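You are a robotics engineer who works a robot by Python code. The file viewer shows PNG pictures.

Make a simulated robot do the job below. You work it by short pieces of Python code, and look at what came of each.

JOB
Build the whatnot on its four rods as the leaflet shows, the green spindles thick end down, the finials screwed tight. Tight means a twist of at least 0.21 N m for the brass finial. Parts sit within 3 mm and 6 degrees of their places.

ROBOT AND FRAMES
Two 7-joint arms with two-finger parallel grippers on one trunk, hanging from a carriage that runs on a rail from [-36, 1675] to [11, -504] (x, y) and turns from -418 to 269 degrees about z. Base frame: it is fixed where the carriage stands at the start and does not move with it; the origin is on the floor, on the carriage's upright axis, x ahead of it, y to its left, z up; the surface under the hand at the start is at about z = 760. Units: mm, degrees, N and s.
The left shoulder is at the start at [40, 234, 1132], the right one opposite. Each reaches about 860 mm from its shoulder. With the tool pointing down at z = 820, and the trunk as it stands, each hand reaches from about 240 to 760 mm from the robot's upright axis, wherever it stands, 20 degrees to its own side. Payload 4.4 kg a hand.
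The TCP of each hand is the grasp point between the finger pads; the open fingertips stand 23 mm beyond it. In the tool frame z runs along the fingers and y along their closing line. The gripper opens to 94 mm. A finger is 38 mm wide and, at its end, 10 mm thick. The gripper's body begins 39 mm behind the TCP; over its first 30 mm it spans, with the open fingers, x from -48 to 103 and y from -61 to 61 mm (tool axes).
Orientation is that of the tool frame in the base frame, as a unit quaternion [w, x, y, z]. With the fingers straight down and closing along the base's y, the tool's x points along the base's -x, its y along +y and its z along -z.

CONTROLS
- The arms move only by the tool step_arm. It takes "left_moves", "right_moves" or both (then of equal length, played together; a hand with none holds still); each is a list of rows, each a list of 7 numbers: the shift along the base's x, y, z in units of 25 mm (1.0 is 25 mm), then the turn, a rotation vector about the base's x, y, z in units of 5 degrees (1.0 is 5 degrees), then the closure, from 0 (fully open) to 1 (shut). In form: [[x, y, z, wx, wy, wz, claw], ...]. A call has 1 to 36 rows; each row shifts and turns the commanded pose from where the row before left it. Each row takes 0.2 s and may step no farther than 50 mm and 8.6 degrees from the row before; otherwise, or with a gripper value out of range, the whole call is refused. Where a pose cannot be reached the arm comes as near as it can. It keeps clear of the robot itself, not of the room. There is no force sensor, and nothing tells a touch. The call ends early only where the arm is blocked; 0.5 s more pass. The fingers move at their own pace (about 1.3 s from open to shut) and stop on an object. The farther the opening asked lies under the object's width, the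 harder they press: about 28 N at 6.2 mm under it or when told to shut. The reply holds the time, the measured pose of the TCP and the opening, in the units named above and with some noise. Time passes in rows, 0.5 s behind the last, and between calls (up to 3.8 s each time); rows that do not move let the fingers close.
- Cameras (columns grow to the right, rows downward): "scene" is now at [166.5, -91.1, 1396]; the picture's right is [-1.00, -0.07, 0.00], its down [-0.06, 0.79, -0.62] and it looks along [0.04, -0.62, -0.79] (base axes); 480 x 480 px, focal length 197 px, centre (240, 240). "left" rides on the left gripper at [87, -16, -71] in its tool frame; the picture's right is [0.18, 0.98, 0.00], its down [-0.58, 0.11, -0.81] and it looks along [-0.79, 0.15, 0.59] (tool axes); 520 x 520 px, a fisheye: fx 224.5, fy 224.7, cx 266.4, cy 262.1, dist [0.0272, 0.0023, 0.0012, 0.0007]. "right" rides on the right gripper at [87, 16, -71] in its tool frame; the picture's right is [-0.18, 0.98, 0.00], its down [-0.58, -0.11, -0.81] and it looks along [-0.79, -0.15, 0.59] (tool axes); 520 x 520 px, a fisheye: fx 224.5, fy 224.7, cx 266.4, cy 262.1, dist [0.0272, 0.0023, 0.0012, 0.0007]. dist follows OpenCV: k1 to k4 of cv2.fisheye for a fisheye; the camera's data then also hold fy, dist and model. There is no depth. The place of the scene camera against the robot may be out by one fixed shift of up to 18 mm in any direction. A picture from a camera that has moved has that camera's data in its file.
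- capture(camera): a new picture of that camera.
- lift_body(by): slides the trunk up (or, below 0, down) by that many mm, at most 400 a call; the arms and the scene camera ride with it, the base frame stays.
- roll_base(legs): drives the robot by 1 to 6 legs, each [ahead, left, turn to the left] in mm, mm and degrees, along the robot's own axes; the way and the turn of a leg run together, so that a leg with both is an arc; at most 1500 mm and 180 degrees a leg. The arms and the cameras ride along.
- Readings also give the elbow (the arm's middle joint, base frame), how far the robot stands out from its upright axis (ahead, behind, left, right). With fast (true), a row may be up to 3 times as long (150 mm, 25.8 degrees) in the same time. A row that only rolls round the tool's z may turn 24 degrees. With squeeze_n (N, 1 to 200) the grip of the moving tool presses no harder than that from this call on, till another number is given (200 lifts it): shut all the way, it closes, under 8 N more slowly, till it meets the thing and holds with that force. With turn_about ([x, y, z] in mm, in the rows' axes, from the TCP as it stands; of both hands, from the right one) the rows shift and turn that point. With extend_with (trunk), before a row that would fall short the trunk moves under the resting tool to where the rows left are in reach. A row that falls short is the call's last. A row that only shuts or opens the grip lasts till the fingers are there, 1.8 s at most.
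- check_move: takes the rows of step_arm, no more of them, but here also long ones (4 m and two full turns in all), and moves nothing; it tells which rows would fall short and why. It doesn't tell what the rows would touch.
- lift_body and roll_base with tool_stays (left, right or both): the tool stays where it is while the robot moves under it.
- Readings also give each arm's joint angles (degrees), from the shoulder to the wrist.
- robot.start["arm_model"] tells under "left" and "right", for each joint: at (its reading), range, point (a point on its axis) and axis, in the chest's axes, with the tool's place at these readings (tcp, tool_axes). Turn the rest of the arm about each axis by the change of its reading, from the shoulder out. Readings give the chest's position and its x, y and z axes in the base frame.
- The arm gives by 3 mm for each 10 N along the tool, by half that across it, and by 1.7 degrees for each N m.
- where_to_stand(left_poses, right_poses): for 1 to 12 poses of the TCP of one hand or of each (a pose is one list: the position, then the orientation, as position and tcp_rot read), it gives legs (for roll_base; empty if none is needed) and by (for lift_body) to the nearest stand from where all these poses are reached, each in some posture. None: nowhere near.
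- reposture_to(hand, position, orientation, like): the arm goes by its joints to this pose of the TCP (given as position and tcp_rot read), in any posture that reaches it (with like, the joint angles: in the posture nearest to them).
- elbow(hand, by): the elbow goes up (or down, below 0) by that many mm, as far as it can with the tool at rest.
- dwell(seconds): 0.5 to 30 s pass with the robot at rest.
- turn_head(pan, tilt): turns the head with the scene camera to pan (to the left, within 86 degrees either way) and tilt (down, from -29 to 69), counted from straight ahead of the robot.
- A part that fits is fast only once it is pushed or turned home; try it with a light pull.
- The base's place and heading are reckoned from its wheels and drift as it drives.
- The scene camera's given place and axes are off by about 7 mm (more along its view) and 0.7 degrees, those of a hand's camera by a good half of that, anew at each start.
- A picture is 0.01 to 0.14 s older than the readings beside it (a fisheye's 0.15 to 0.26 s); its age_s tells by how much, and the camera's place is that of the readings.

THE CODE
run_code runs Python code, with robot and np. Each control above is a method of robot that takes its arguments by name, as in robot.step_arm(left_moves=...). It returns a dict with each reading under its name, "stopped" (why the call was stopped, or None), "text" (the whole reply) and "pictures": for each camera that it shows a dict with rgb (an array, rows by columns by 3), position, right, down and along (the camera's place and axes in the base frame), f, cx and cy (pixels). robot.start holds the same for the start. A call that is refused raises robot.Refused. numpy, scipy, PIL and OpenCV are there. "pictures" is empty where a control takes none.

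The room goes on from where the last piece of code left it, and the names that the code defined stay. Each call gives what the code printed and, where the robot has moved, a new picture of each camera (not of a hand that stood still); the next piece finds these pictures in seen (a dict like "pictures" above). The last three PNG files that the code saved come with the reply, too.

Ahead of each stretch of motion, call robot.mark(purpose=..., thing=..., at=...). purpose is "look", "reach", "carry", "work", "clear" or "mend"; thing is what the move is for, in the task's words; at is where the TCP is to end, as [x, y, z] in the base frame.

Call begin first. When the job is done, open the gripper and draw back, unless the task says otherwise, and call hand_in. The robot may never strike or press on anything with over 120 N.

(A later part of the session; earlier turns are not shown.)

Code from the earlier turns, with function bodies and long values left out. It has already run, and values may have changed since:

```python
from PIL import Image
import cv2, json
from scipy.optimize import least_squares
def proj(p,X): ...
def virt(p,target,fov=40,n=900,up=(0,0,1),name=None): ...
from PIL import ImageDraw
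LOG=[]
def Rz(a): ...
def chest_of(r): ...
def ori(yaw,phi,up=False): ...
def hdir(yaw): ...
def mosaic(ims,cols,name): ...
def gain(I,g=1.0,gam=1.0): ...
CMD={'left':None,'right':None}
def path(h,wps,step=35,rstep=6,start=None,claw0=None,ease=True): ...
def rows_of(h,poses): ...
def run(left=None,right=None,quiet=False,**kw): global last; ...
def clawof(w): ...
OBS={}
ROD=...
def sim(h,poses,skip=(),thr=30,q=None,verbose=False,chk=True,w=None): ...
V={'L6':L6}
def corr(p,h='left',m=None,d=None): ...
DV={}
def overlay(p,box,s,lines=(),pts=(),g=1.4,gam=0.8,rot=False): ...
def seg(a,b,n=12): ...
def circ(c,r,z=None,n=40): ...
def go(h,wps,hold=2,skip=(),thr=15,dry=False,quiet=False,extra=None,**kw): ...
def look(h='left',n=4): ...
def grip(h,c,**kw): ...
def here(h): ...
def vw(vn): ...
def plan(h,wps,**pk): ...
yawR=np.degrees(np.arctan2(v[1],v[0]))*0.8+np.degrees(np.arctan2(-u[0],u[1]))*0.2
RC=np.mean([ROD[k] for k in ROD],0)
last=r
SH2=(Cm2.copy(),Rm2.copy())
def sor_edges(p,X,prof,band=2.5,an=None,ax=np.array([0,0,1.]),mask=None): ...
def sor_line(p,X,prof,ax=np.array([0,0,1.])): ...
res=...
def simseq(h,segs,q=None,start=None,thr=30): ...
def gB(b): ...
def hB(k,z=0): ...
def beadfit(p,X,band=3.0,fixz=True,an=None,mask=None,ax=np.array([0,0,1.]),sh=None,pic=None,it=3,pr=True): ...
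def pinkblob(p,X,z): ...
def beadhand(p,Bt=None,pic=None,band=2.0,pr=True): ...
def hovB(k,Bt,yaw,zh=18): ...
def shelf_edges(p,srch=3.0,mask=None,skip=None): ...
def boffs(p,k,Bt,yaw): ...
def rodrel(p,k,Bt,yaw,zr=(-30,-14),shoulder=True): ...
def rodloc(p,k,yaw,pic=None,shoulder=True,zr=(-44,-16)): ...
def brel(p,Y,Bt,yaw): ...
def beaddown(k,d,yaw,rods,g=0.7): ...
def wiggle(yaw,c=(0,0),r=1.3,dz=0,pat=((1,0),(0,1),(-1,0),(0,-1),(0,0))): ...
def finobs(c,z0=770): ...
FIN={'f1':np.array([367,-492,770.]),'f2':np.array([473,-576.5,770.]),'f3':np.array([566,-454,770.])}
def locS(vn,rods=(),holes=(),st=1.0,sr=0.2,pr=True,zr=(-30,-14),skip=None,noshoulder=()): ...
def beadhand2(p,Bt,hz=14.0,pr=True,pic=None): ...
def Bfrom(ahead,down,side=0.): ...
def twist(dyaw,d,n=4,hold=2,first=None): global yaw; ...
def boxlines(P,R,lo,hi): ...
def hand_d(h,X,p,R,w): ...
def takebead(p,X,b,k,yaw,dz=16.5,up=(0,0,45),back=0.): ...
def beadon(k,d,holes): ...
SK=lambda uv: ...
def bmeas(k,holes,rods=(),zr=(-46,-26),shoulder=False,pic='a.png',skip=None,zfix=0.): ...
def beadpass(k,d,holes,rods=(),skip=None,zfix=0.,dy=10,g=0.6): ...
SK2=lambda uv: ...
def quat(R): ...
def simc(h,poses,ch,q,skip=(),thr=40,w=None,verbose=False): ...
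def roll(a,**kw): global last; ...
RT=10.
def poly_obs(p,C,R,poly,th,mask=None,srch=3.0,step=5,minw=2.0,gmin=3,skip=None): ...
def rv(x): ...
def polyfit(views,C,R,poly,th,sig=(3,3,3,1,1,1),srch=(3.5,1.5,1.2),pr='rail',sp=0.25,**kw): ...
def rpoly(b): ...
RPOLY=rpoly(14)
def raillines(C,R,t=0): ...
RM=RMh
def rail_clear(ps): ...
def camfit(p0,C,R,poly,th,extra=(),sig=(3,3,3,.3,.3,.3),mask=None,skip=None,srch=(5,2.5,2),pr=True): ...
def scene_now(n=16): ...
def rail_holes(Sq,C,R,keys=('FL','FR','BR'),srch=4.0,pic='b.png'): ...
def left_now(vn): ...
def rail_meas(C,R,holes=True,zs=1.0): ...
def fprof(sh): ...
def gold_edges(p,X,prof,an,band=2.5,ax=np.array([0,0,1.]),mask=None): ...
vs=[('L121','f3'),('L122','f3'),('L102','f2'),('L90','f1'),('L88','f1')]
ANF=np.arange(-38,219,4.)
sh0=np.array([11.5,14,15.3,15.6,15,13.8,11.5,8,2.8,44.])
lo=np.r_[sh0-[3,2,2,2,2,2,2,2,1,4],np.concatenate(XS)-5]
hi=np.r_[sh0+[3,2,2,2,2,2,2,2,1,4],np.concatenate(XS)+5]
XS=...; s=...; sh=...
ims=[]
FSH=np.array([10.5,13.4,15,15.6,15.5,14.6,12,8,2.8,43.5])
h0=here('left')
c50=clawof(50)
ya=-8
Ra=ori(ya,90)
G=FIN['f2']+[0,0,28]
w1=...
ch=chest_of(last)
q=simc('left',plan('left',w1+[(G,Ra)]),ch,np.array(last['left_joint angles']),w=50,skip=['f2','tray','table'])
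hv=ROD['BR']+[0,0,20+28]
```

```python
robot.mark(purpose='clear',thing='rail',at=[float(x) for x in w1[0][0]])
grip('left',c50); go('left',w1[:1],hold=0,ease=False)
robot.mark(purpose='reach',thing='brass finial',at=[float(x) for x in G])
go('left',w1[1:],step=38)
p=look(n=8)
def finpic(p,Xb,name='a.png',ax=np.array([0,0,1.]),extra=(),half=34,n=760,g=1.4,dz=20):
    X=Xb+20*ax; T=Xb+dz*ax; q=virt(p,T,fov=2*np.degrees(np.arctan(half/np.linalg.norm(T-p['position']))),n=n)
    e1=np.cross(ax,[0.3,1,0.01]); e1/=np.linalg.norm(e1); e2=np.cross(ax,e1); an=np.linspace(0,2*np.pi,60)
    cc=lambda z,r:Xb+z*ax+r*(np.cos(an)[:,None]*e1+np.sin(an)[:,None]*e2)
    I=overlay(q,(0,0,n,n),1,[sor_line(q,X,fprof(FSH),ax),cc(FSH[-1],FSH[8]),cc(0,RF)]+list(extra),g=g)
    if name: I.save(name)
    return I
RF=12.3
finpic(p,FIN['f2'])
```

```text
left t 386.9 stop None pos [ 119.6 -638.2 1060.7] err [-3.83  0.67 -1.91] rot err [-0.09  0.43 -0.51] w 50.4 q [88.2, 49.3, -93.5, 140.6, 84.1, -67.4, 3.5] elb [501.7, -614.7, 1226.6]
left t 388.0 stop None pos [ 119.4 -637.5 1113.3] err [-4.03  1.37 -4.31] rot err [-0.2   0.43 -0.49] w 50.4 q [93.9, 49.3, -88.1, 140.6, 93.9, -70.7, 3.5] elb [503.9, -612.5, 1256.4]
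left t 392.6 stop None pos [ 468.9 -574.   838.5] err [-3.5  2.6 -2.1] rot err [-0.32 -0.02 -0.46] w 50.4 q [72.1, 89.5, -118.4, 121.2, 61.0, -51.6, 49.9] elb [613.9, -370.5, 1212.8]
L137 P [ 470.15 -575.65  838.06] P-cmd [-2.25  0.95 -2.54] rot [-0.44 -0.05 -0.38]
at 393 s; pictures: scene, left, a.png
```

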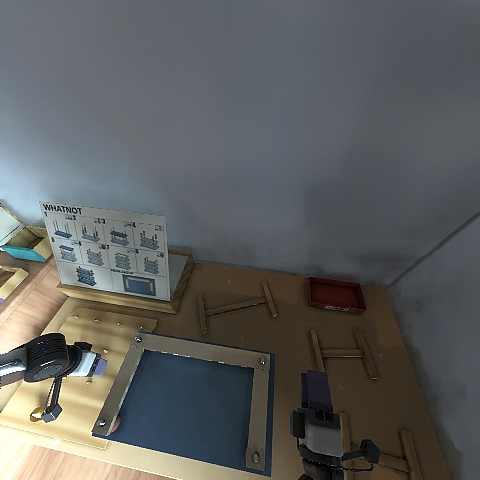

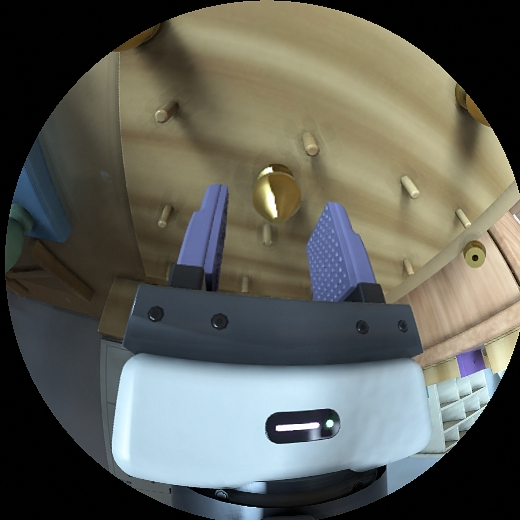

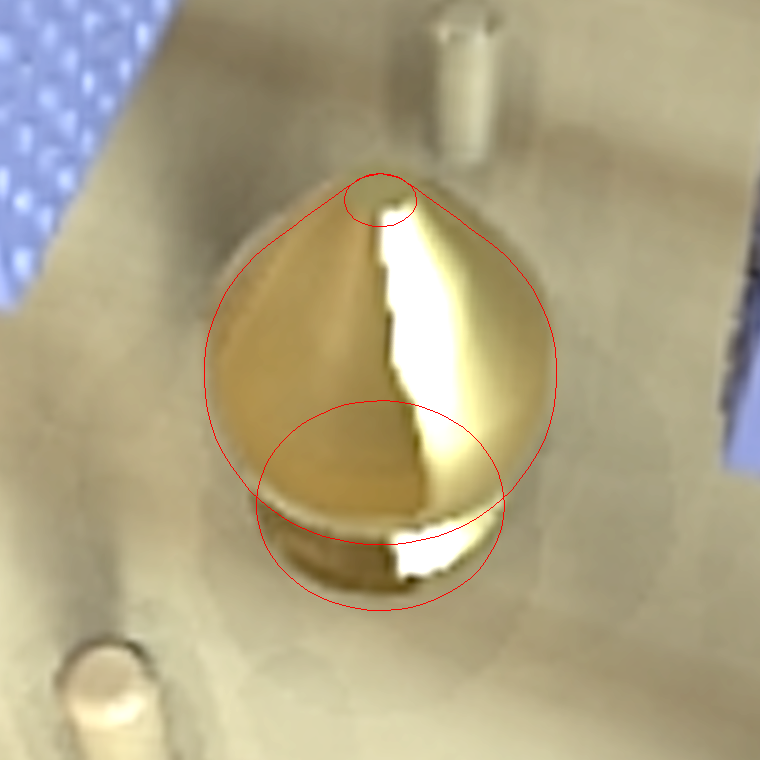

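```python
def takefin(p,Xb,f,k,yaw,R=None):
    g=Xb+[0,0,28.5]; h=here('left'); d=g-p['P']; R=CMD['left'][1] if R is None else R
    go('left',[(h+[d[0],d[1],d[2]*0.35],R,None,15),(h+d,R,None,15)],hold=2,ease=False)
    p1=look(n=6)
    return p1
Xb=FIN['f2']+1.0*hdir(ya)+[0,0,0.4]
Rv=rv([0.3,-0.05,0])@Ra
p1=takefin(p,Xb,'f2','BR',ya,Rv)
finpic(p1,Xb,'a.png'); print(Xb-p1['P'])
```

```text
left t 393.7 stop None pos [ 472.5 -577.7  799.3] err [-3.39  0.54 -2.14] rot err [-0.62  0.03 -0.46] w 50.4 q [68.0, 84.6, -120.2, 115.6, 58.4, -45.7, 52.7] elb [613.1, -397.0, 1201.0]
L138 P [ 471.5  -577.47  799.78] P-cmd [-4.4   0.78 -1.65] rot [-0.68  0.   -0.35]
[  2.14   0.18 -29.38]
at 394 s; pictures: scene, left, a.png
```

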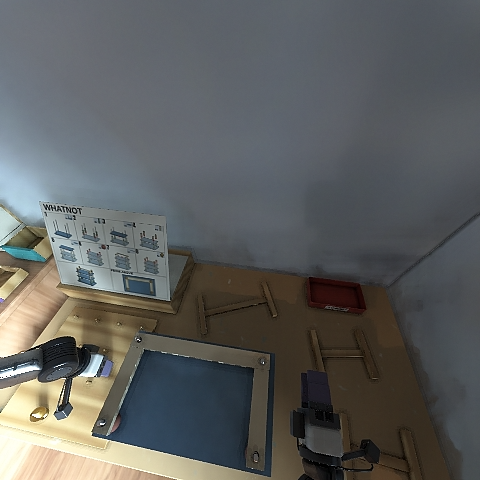

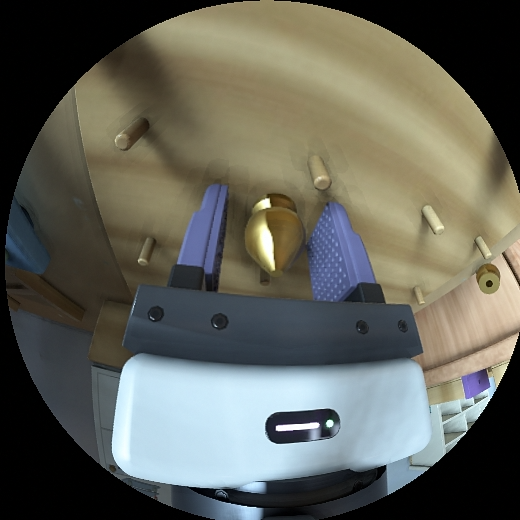

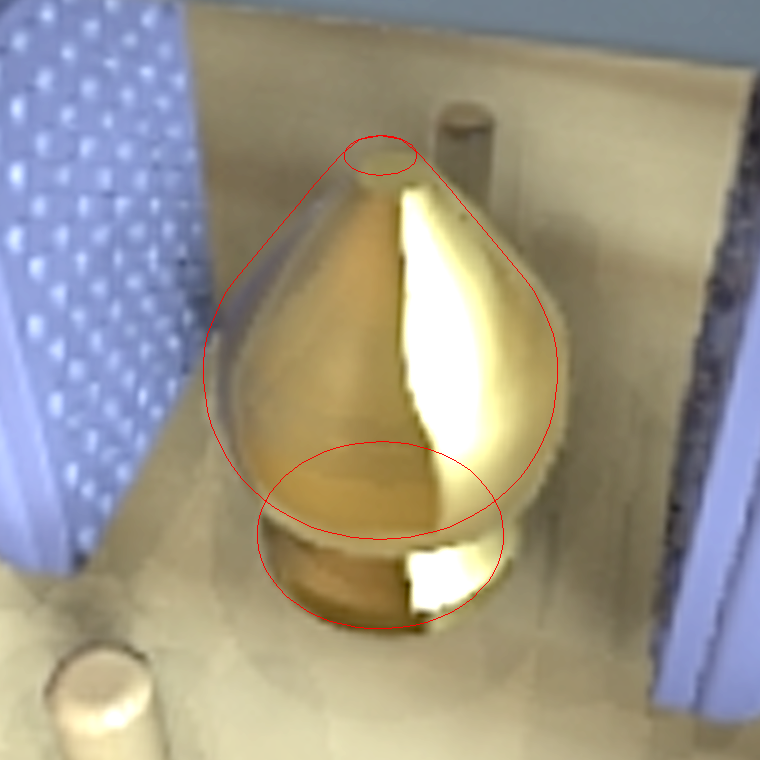

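```python
grip('left',1.0); OBS.pop('f2')
robot.mark(purpose='carry',thing='brass finial',at=[float(ROD['BR'][0]),float(ROD['BR'][1]),1092.])
go('left',[(here('left')+[0,0,45],None,None,15)],hold=2)
p2=look(n=8); Fb=np.array([0,0,29.8])
I1=finpic(p2,p2['P']+p2['R']@Fb,None,ax=-p2['R'][:,2]); q=virt(p2,p2['P']+p2['R']@(Fb-[0,0,20]),fov=2*np.degrees(np.arctan(34/113)),n=760)
Image.fromarray(np.hstack([np.array(I1),np.array(gain(Image.fromarray(q['rgb']),1.2,.8))])).save('a.png')
```

```text
left t 394.9 stop None pos [ 473.3 -576.   797.6] err [-2.59  2.24 -3.84] rot err [-0.39  0.13 -0.46] w 31.3 q [68.0, 84.5, -120.1, 115.4, 59.0, -45.9, 52.2] elb [610.0, -399.2, 1197.0]
left t 396.2 stop None pos [ 472.6 -575.9  844.4] err [-3.29  2.34 -2.04] rot err [-0.46  0.04 -0.46] w 0.0 q [71.0, 90.1, -116.0, 121.2, 62.6, -52.7, 48.4] elb [613.7, -367.9, 1214.6]
L139 P [ 472.76 -578.04  844.43] P-cmd [-3.13  0.2  -2.01] rot [-0.33  0.09 -0.37]
at 396 s; pictures: scene, left, a.png
```

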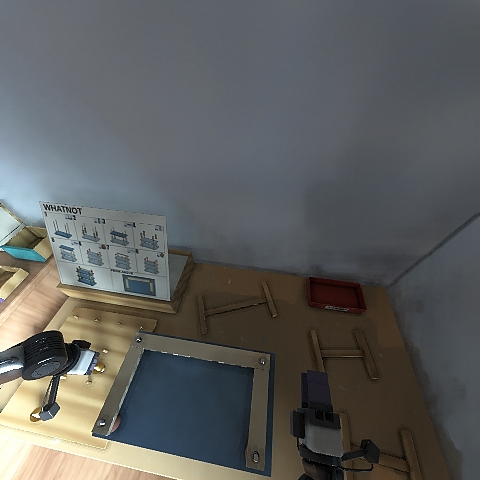

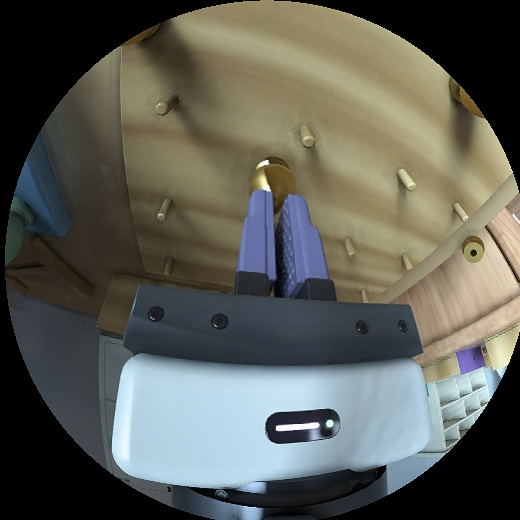

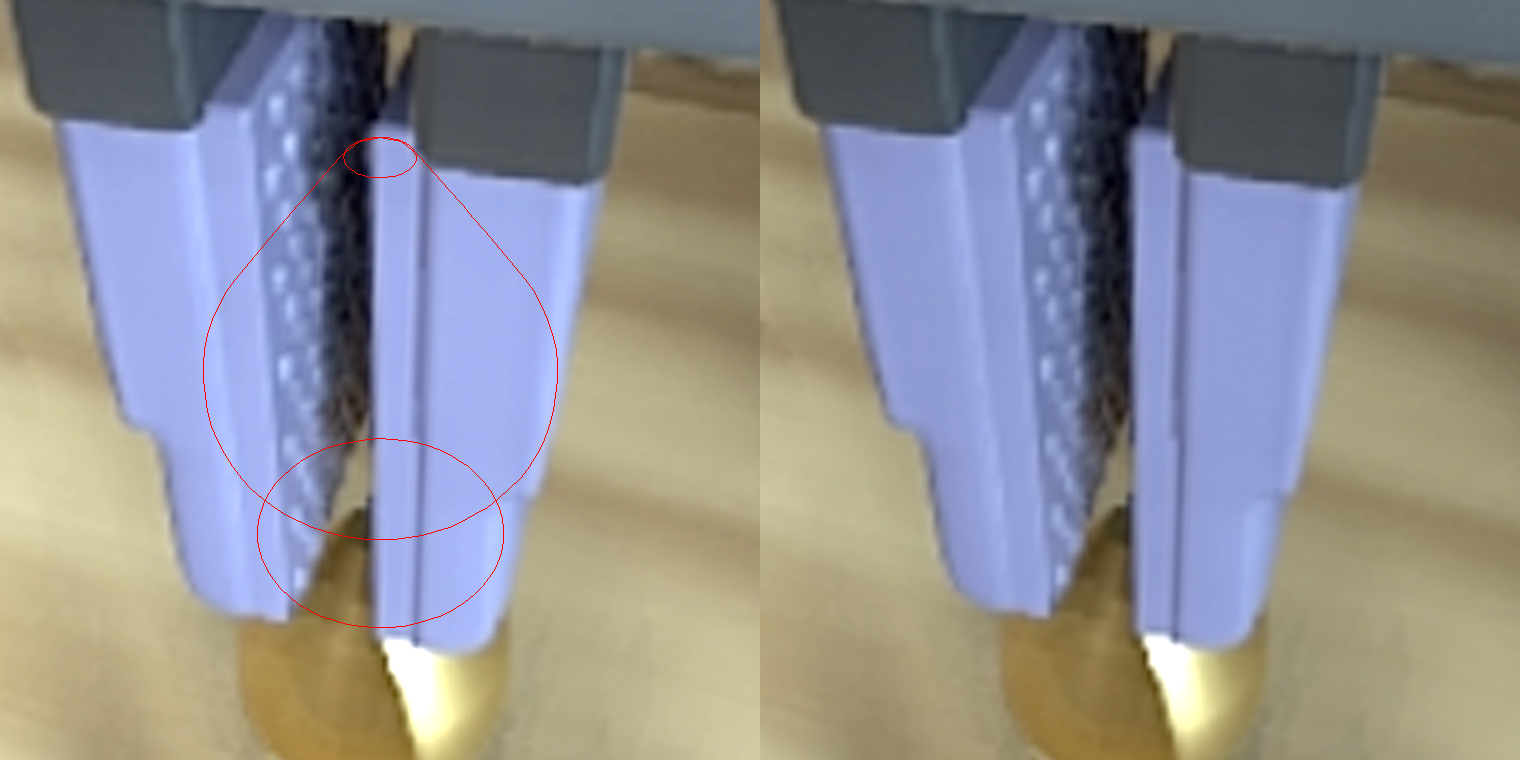

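```python
print([(r['time_s'],r['left_gripper_width'],list(r['pictures'])) for r in LOG[-4:]])
ims=[finpic(p1,Xb,None,n=500,half=40)]
for r in LOG[-2:]:
    if 'left' in r['pictures']:
        q=corr(r['pictures']['left'],'left'); ims.append(finpic(q,Xb+[-1,0,-1],None,n=500,half=40))
ims.append(finpic(p2,Xb,None,n=500,half=40))
mosaic(ims,2,'a.png')
print([(round(r['time_s'],1),r['left_gripper_width']) for r in LOG if 20<r['time_s']<110][:80])
```

```text
[(392.6, 50.4, []), (393.7, 50.4, []), (394.9, 31.3, []), (396.2, 0.0, [])]
[(21.1, 93.7), (22.9, 93.7), (24.5, 59.7), (25.7, 59.7), (27.5, 59.7), (28.7, 26.0), (30.6, 26.0), (32.7, 26.0), (34.6, 26.0), (35.7, 26.0), (37.0, 26.0), (40.1, 26.0), (41.0, 26.0), (41.7, 58.5), (44.6, 58.5), (45.7, 58.5), (46.9, 26.3), (48.1, 26.3), (51.8, 26.3), (55.6, 26.3), (56.7, 26.3), (57.8, 26.3), (60.2, 26.3), (61.5, 26.3), (62.4, 58.3), (64.3, 58.3), (67.6, 58.3), (71.3, 58.3), (72.4, 58.3), (73.6, 26.4), (79.1, 0.1), (82.8, 57.7), (84.5, 57.7), (85.8, 57.7), (86.9, 24.4), (88.6, 24.4), (94.3, 24.4), (95.4, 24.4), (96.5, 24.4), (98.1, 24.4), (100.2, 24.4), (101.1, 58.4), (102.9, 58.4), (107.5, 58.4), (108.7, 58.4), (109.6, 25.9)]
at 396 s; pictures: a.png
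```

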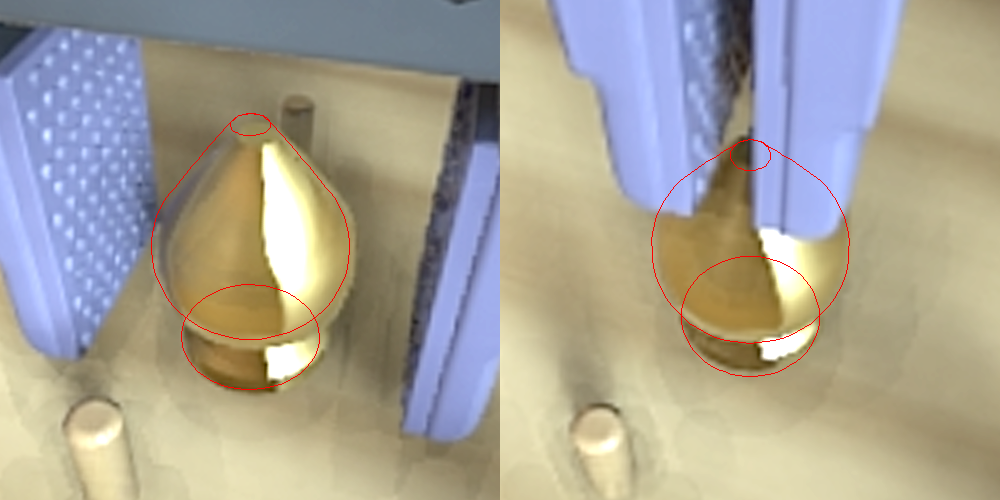

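```python
import inspect
print(FSH, RF)
p=look(n=6)
Image.fromarray(V[p['name']]['rgb'].astype(np.uint8)).resize((1040,1040),Image.LANCZOS).save('a.png')
finpic(p,Xb,'b.png')
for r in LOG[-6:]:
    print(r['time_s'],r['left_position'],r['left_gripper_width'],r['stopped'])
print(sorted([k for k in V.keys() if k.startswith('L1') and len(k)==4])[-10:])
```

```text
[10.5 13.4 15.  15.6 15.5 14.6 12.   8.   2.8 43.5] 12.3
L140 P [ 472.76 -578.04  844.43] P-cmd [-3.13  0.2  -2.01] rot [-0.33  0.09 -0.37]
386.9 [119.6, -638.2, 1060.7] 50.4 None
388.0 [119.4, -637.5, 1113.3] 50.4 None
392.6 [468.9, -574.0, 838.5] 50.4 None
393.7 [472.5, -577.7, 799.3] 50.4 None
394.9 [473.3, -576.0, 797.6] 31.3 None
396.2 [472.6, -575.9, 844.4] 0.0 None
['L130', 'L132', 'L133', 'L134', 'L135', 'L136', 'L137', 'L138', 'L139', 'L140']
at 396 s; pictures: a.png, b.png
```

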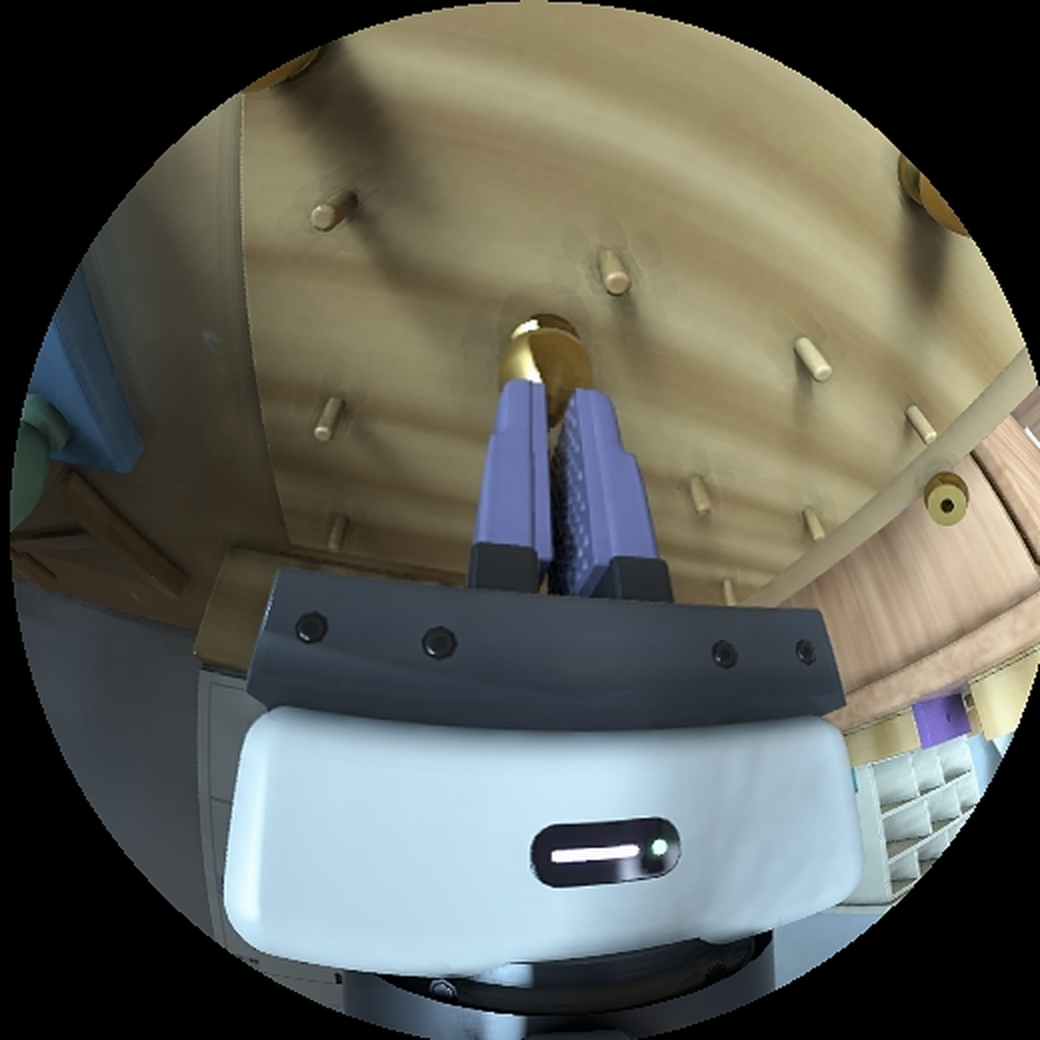

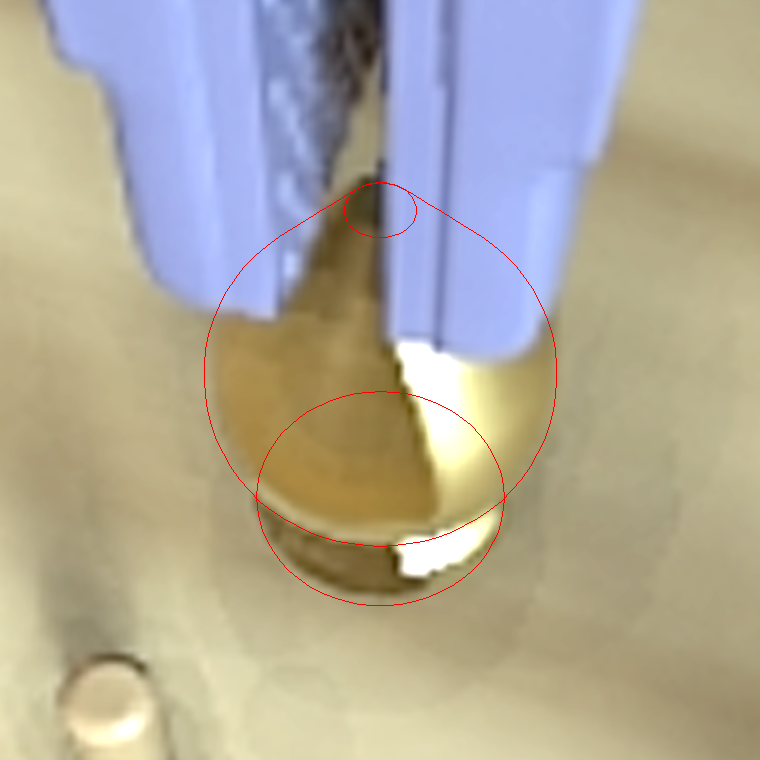

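```python
Xb=np.array([473.9,-577.9,770.])
I1=finpic(p,Xb,None)
I1.save('b.png')
print(p['position'],p['P'],here('left'))
```

```text
[ 442.82 -499.33  912.96] [ 472.76 -578.04  844.43] [ 476.99 -577.94  845.84]
at 396 s; pictures: b.png
```

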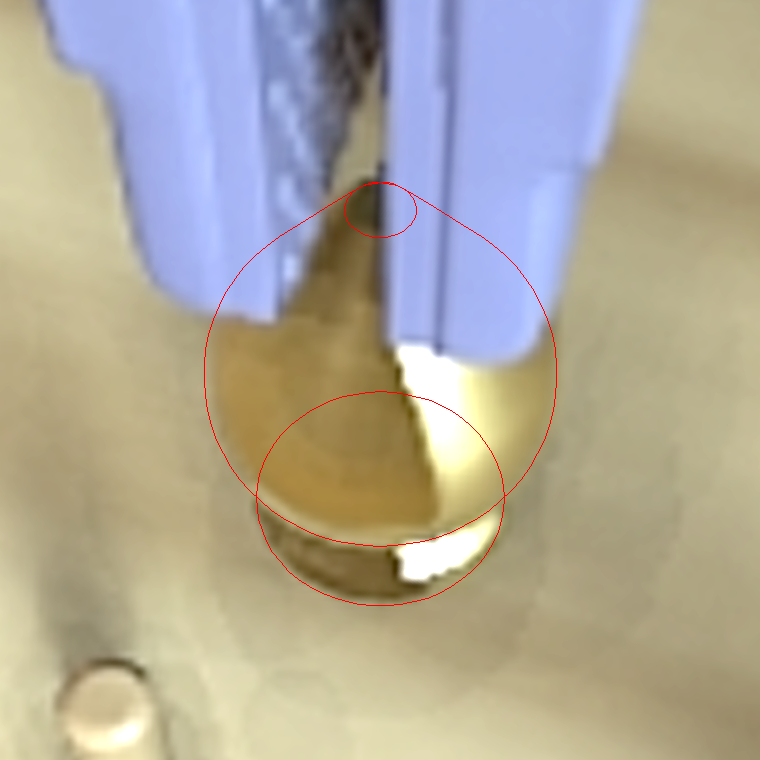

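```python
Xb=np.array([474.3,-578.5,770.])
robot.mark(purpose='mend',thing='brass finial',at=[474.3,-578.5,798])
g=Xb+[0,0,28.]; h=here('left'); d=g-p['P']; R=CMD['left'][1]
grip('left',clawof(50))
go('left',[(h+[d[0],d[1],d[2]*0.35],R,None,15),(h+d,R,None,15)],hold=2,ease=False)
p1=look(n=6)
finpic(p1,Xb,'b.png')
print((p1['R'].T@(Xb-p1['P'])))
```

```text
left t 397.4 stop None pos [ 472.5 -575.9  844.2] err [-3.39  2.34 -2.24] rot err [-0.46  0.04 -0.46] w 50.6 q [70.9, 90.0, -116.0, 121.2, 62.6, -52.7, 48.5] elb [613.7, -367.9, 1214.6]
left t 398.7 stop None pos [ 474.1 -577.4  796.3] err [-3.33  1.3  -3.71] rot err [-0.46  0.04 -0.46] w 50.6 q [66.1, 84.4, -118.2, 115.0, 59.2, -45.8, 51.8] elb [608.0, -398.2, 1194.4]
L141 P [ 474.62 -578.86  798.45] P-cmd [-2.81 -0.17 -1.56] rot [-0.44  0.18 -0.33]
[ 0.46 -0.19 28.45]
at 399 s; pictures: scene, left, b.png
```

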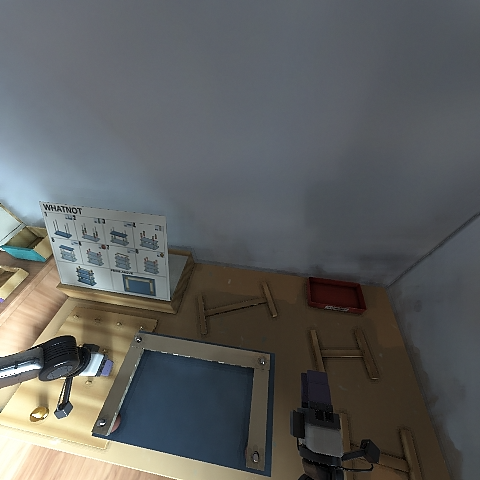

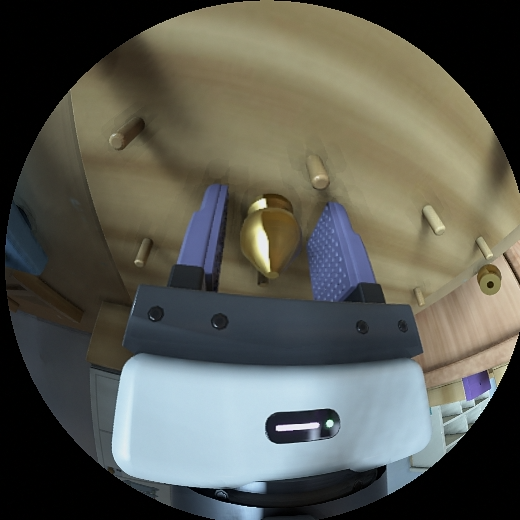

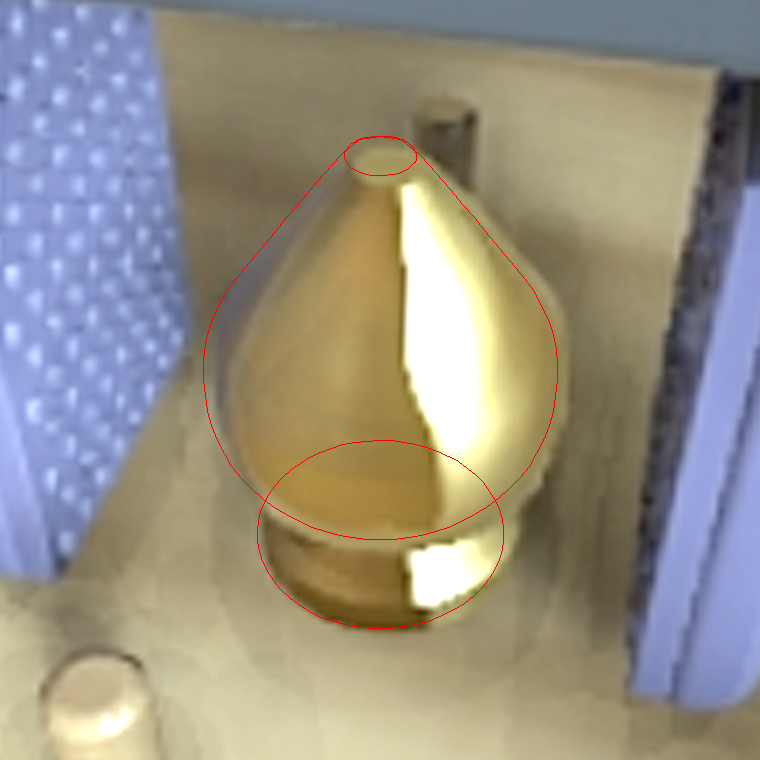

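```python
p0,R0=CMD['left']
r=run(left=[(p0,R0,1.0)]*3)
print(r['left_gripper_width'])
if r['left_gripper_width']>20:
    robot.mark(purpose='carry',thing='brass finial',at=[-5.6,-642.8,1090])
    go('left',[(here('left')+[0,0,45],None,None,15)],hold=2)
    p2=look(n=6)
    Bh=p1['R'].T@(Xb-p1['P'])
    finpic(p2,p2['P']+p2['R']@Bh,'b.png')
```

```text
left t 400.3 stop None pos [ 474.  -577.5  796.5] err [-3.43  1.2  -3.51] rot err [-0.46  0.04 -0.46] w 31.4 q [66.1, 84.4, -118.1, 115.0, 59.2, -45.8, 51.8] elb [608.0, -398.2, 1194.4]
31.4
left t 401.6 stop None pos [ 474.7 -576.8  841.9] err [-2.73  1.9  -3.11] rot err [-0.39  0.13 -0.46] w 31.4 q [69.0, 90.1, -114.2, 120.7, 62.8, -52.3, 47.9] elb [614.1, -368.7, 1216.8]
L142 P [ 475.6  -577.59  843.65] P-cmd [-1.83  1.11 -1.35] rot [-0.32 -0.01 -0.29]
at 402 s; pictures: scene, left, b.png
```

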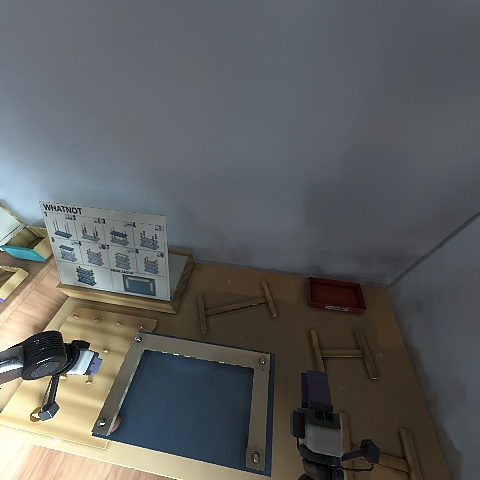

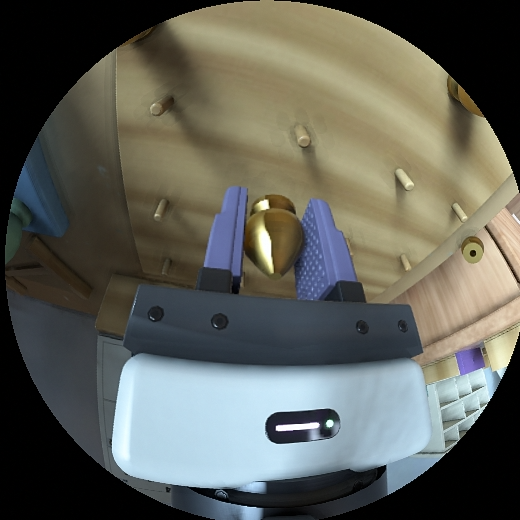

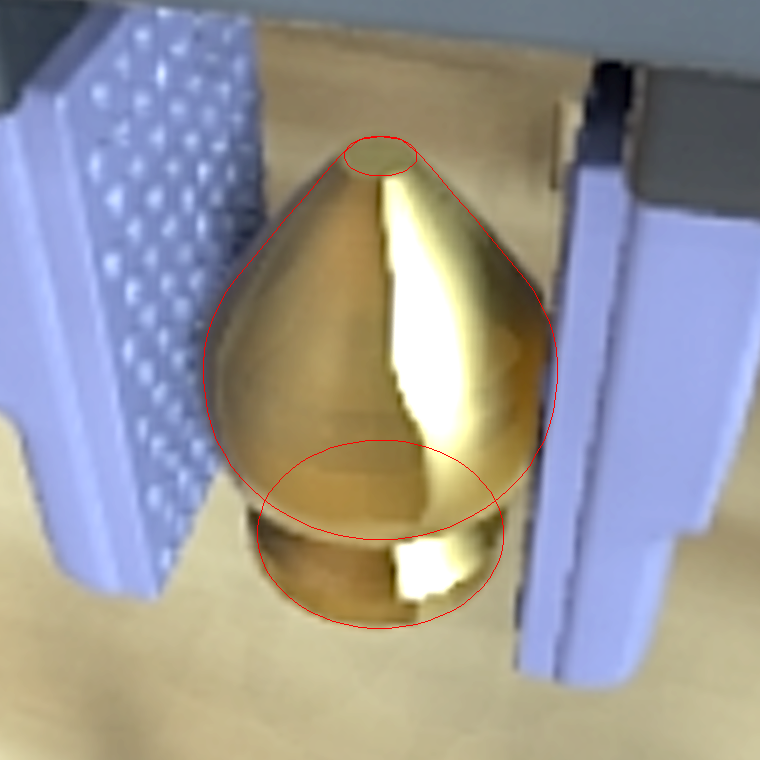

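```python
Bt=Bh.copy()
hov=ROD['BR']+[0,0,48]
wps=[((455,-620,1030),ori(-15,90),None),((370,-680,1135),ori(-22,90),None),((200,-690,1140),ori(-33,90),None),(hov+[25,-5,8],ori(-44,90),None),(hov,ori(-45,90),None,20)]
ps=plan('left',wps,step=45)
q=sim('left',ps+[ps[-1]]*2,skip=('table',),thr=40,w=31)
ps2=[(ps[-1][0]-[0,0,30],ori(-45+a,90),1.0) for a in np.arange(0,325,20)]
simc('left',ps2,chest_of(last),q,w=31,verbose=True)
```

```text
rows 20 ik err 0.0 q end [ 96.  16. -89. 124.  96. -89. 153.] elbow [ 313. -712. 1275.] close: [((27.2, 17), ('finger', 'rodBR')), ((36.8, 19), ('finger', 'railT'))]
every row is in reach
0 [  -6.74 -643.12 1082.8 ] [ 93.  16. -92. 124.  92. -88. 153.] [ 312. -714. 1257.] 0.0
1 [  -6.74 -643.12 1082.8 ] [ 93.  16. -91. 124.  92. -88. 133.] [ 312. -714. 1255.] 0.0
2 [  -6.74 -643.12 1082.8 ] [ 93.  16. -91. 124.  92. -88. 113.] [ 312. -714. 1254.] 0.0
3 [  -6.74 -643.12 1082.8 ] [ 93.  16. -91. 124.  92. -88.  93.] [ 312. -714. 1253.] 0.0
4 [  -6.74 -643.12 1082.8 ] [ 92.  16. -91. 124.  92. -89.  73.] [ 312. -714. 1251.] 0.0
5 [  -6.74 -643.12 1082.8 ] [ 92.  16. -91. 124.  92. -89.  53.] [ 312. -714. 1250.] 0.0
6 [  -6.74 -643.12 1082.8 ] [ 92.  16. -90. 124.  92. -89.  33.] [ 312. -714. 1249.] 0.0
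7 [  -6.74 -643.12 1082.8 ] [ 92.  16. -90. 124.  92. -89.  13.] [ 312. -714. 1248.] 0.0
8 [  -6.74 -643.12 1082.8 ] [ 92.  16. -90. 124.  92. -90.  -7.] [ 312. -714. 1246.] 0.0
9 [  -6.74 -643.12 1082.8 ] [ 91.  16. -90. 124.  91. -90. -27.] [ 312. -714. 1245.] 0.0
10 [  -6.74 -643.12 1082.8 ] [ 91.  16. -90. 124.  91. -90. -47.] [ 312. -714. 1244.] 0.0
11 [  -6.74 -643.12 1082.8 ] [ 91.  16. -89. 124.  91. -90. -67.] [ 312. -714. 1244.] 0.0
12 [  -6.74 -643.12 1082.8 ] [ 91.  16. -89. 124.  91. -90. -87.] [ 312. -714. 1243.] 0.0
13 [  -6.74 -643.12 1082.8 ] [  91.   16.  -89.  124.   91.  -90. -107.] [ 312. -714. 1242.] 0.0
14 [  -6.74 -643.12 1082.8 ] [  91.   16.  -89.  124.   91.  -91. -127.] [ 312. -714. 1241.] 0.0
15 [  -6.74 -643.12 1082.8 ] [  90.   16.  -89.  124.   91.  -91. -147.] [ 312. -714. 1240.] 0.0
16 [  -6.74 -643.12 1082.8 ] [  90.   16.  -89.  124.   91.  -91. -167.] [ 312. -714. 1240.] 0.0
rows 17 ik err 0.0 q end [  90.   16.  -89.  124.   91.  -91. -167.] min [  90.   16.  -92.  124.   91.  -91. -167.] max [ 93.  16. -89. 124.  92. -88. 153.] elbow [ 312. -714. 1240.] close: [((6.8, 16), ('finger', 'railT')), ((10.9, 2), ('finger', 'rodBR')), ((16.8, 16), ('finger', 'bBR'))]
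at 402 s; pictures: scene
```

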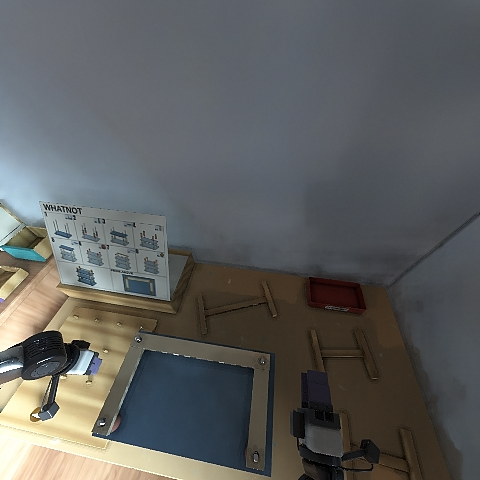

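```python
r=go('left',wps,step=45,hold=2)
p=look(n=8)
q=virt(p,ROD['BR']+[0,0,10],fov=40,n=900)
Xh=p['P']+p['R']@Bt
overlay(q,(0,0,900,900),1,[circ(ROD['BR'],2.8),circ(ROD['BR'],4,1052.7),circ(ROD['BR'],5,1052.7),circ(Xh,RF),sor_line(q,Xh+[0,0,20],fprof(FSH),np.array([0,0,1.]))],g=1.5).save('a.png')
print(Xh,Xh-ROD['BR'])
```

```text
left t 405.8 stop None pos [ -10.8 -640.3 1111.8] err [-4.06  2.82 -1.  ] rot err [-0.36  0.03 -0.54] w 31.4 q [99.0, 15.4, -91.5, 123.5, 97.4, -86.1, 152.5] elb [308.8, -709.3, 1291.1]
L143 P [  -9.76 -640.49 1111.95] P-cmd [-3.02  2.63 -0.85] rot [-0.41  0.01 -0.54]
[ -10.23 -640.5  1083.5 ] [-4.59  2.32 19.3 ]
at 406 s; pictures: scene, left, a.png
```

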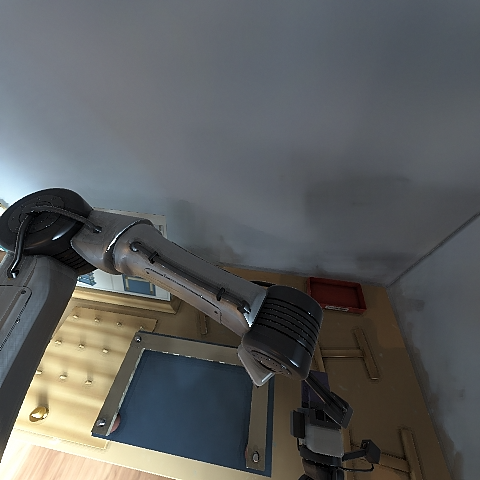

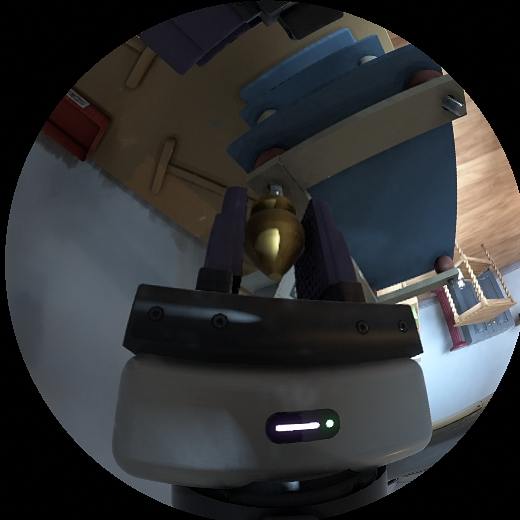

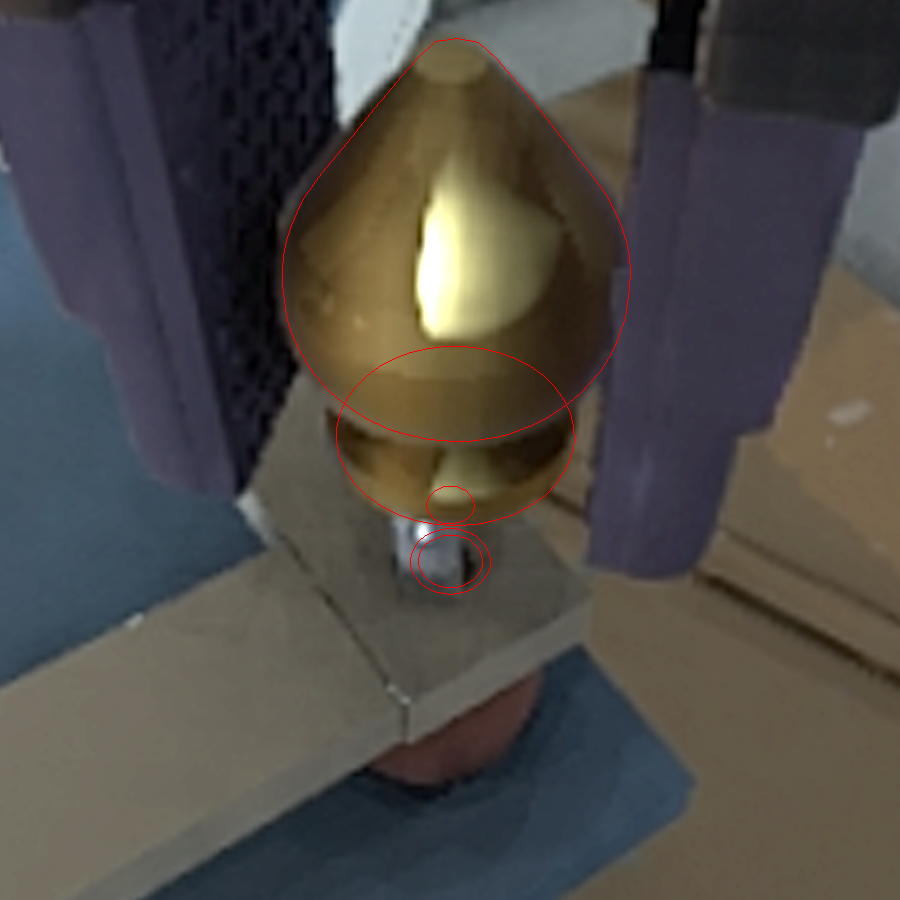

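```python
RAIL=(np.r_[RC[:2],1052.7],Rz(yawR))
SPOLY=np.array([[160,90],[160,-90],[-160,-90],[-160,90.]])
def occl_rail(p,Xw):
    # is the line from the camera to Xw blocked by the rail?
    C,R=RAIL; o=p['position']
    for z in (1052.7,1047.7,1042.7):
        t=(z-o[2])/(Xw[2]-o[2]); Y=R.T@(o+t*(Xw-o)-C)
        if cv2.pointPolygonTest(RPOLY.astype('f4'),(float(Y[0]),float(Y[1])),True)>-2.5: return True
    return False
def locR(vn,stubs=(),mask=None,sig=(3,3,1.2,.25,.25,.25),srch=(5,2.5,1.5),pr=True,maxd=330):
    mask=RM if mask is None else mask
    DV.pop(vn,None); p=vw(vn); d=np.zeros(6); h='left' if vn[0]=='L' else 'right'
    for sr in srch:
        A,B,N=poly_obs(p,RAIL[0],RAIL[1],RPOLY,RT,mask=mask,srch=sr,minw=1.5,step=4,gmin=2); X1=RAIL[0]+A@RAIL[1].T if len(A) else np.zeros((0,3))
        A2,B2,N2=poly_obs(p,SH2[0],SH2[1],SPOLY,10.,mask=mask,srch=sr,minw=1.5,step=5,gmin=2,skip=lambda uv,X:occl_rail(p,SH2[0]+SH2[1]@X)); X2=SH2[0]+A2@SH2[1].T if len(A2) else np.zeros((0,3))
        X=np.vstack([X1,X2]); B=np.vstack([B.reshape(-1,2),B2.reshape(-1,2)]); N=np.vstack([N.reshape(-1,2),N2.reshape(-1,2)])
        k=np.linalg.norm(X-p['position'],axis=1)<maxd; X,B,N=X[k],B[k],N[k]
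        f=lambda d:np.r_[((proj(corr(V[vn],h,None,d),X)-B)*N).sum(1)/0.25/2.5,d/np.array(sig)]
        s=least_squares(f,d,loss='soft_l1',f_scale=0.6); d=s.x; DV[vn]=d; p=vw(vn)
    if pr: print(vn,'d',d,'n',len(X1),len(X2),'med px',(np.median(np.abs(s.fun[:len(X)]))*0.625).round(2),'P',p['P'])
    p['eA']=X; p['eB']=B
    return p
def edgepic(p,name='b.png',s=2,g=1.8):
    C,R=RAIL; L=[]
    for poly,C,R,zs in((RPOLY,C,R,(0,-RT)),(SPOLY,SH2[0],SH2[1],(0,))):
        for z in zs:
            for i in range(len(poly)): L.append(seg(C+R@np.r_[poly[i],z],C+R@np.r_[poly[(i+1)%len(poly)],z]))
    I=overlay(p,(0,0,520,520),s,L+[circ(ROD[k],2.8) for k in ROD],g=g); D=ImageDraw.Draw(I)
    for b in p['eB']: D.ellipse([(b[0]+.5)*s-1,(b[1]+.5)*s-1,(b[0]+.5)*s+1,(b[1]+.5)*s+1],fill=(0,255,0))
    I.save(name)
def stubpic(p,X,name='a.png',Xh=None,fov=20,n=800,g=2.2):
    X=np.array(X,float); q=virt(p,np.r_[X[:2],1060],fov=fov,n=n); L=[circ(X,2.8),circ(X,4,1052.7),circ(X,5,1052.7),circ(X,4,X[2]-1.2)]
    if Xh is not None: L+=[circ(Xh,RF)]
    I=overlay(q,(0,0,n,n),1,L,g=g)
    if name: I.save(name)
    return I
p=locR('L143'); edgepic(p); stubpic(p,ROD['BR'],Xh=p['P']+p['R']@Bt)
```

```text
L143 d [-2.3  -1.64  0.86 -0.09 -1.21 -0.11] n 113 108 med px 0.24 P [ -12.06 -642.14 1112.81]
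at 406 s; pictures: b.png, a.png
```

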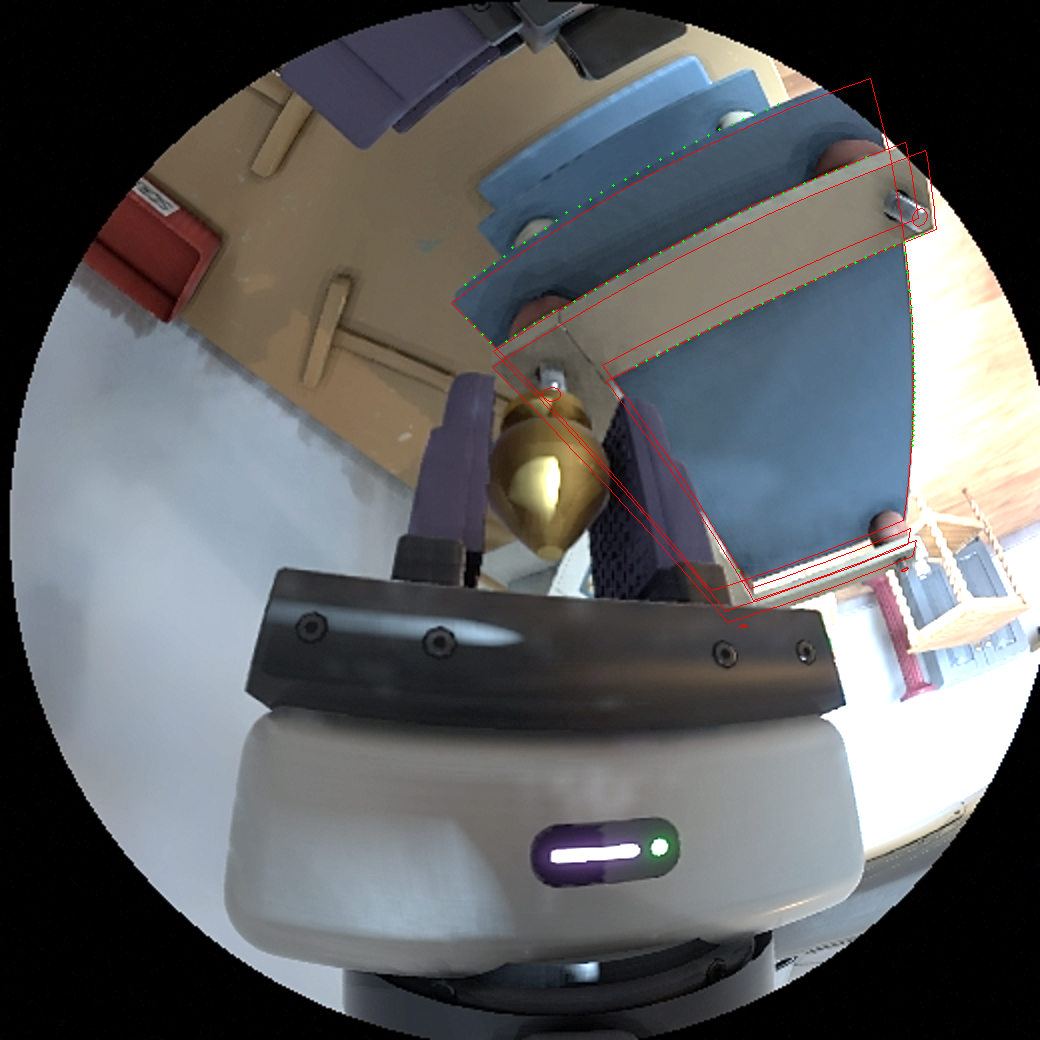

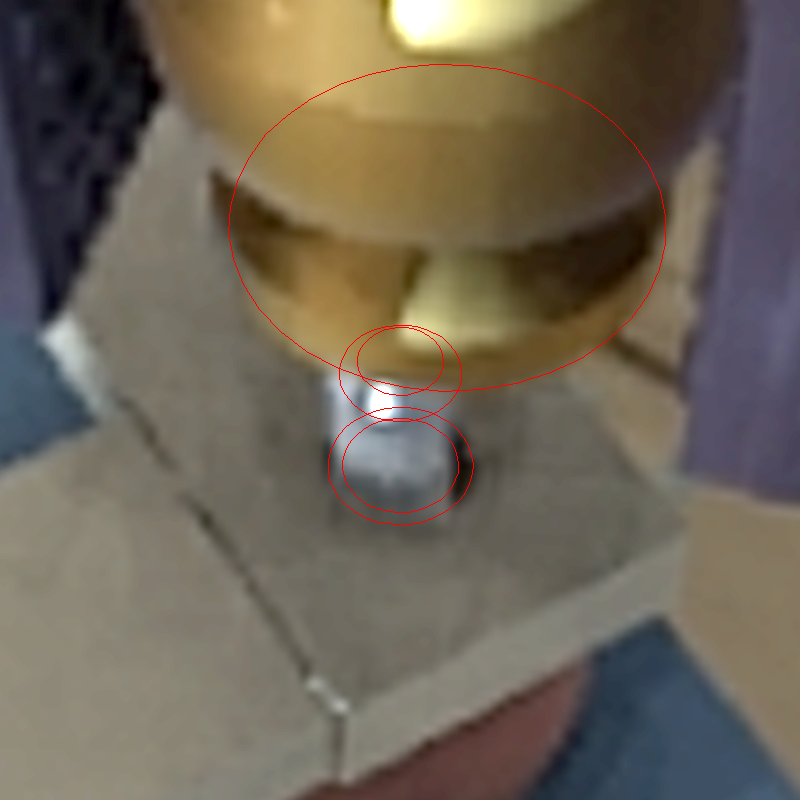

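```python
pr_=look('right',n=8)
print(pr_['position'])
Image.fromarray(V[pr_['name']]['rgb'].astype(np.uint8)).resize((1040,1040),Image.LANCZOS).save('b.png')
Xh=p['P']+p['R']@Bt
stubpic(pr_,ROD['BR'],Xh=Xh,fov=24)
```

```text
R144 P [-123.18 -622.69 1000.16] P-cmd [1.29 0.38 0.75] rot [-0.48 -0.25  0.13]
[-208.89 -558.83  985.23]
at 406 s; pictures: b.png, a.png
```

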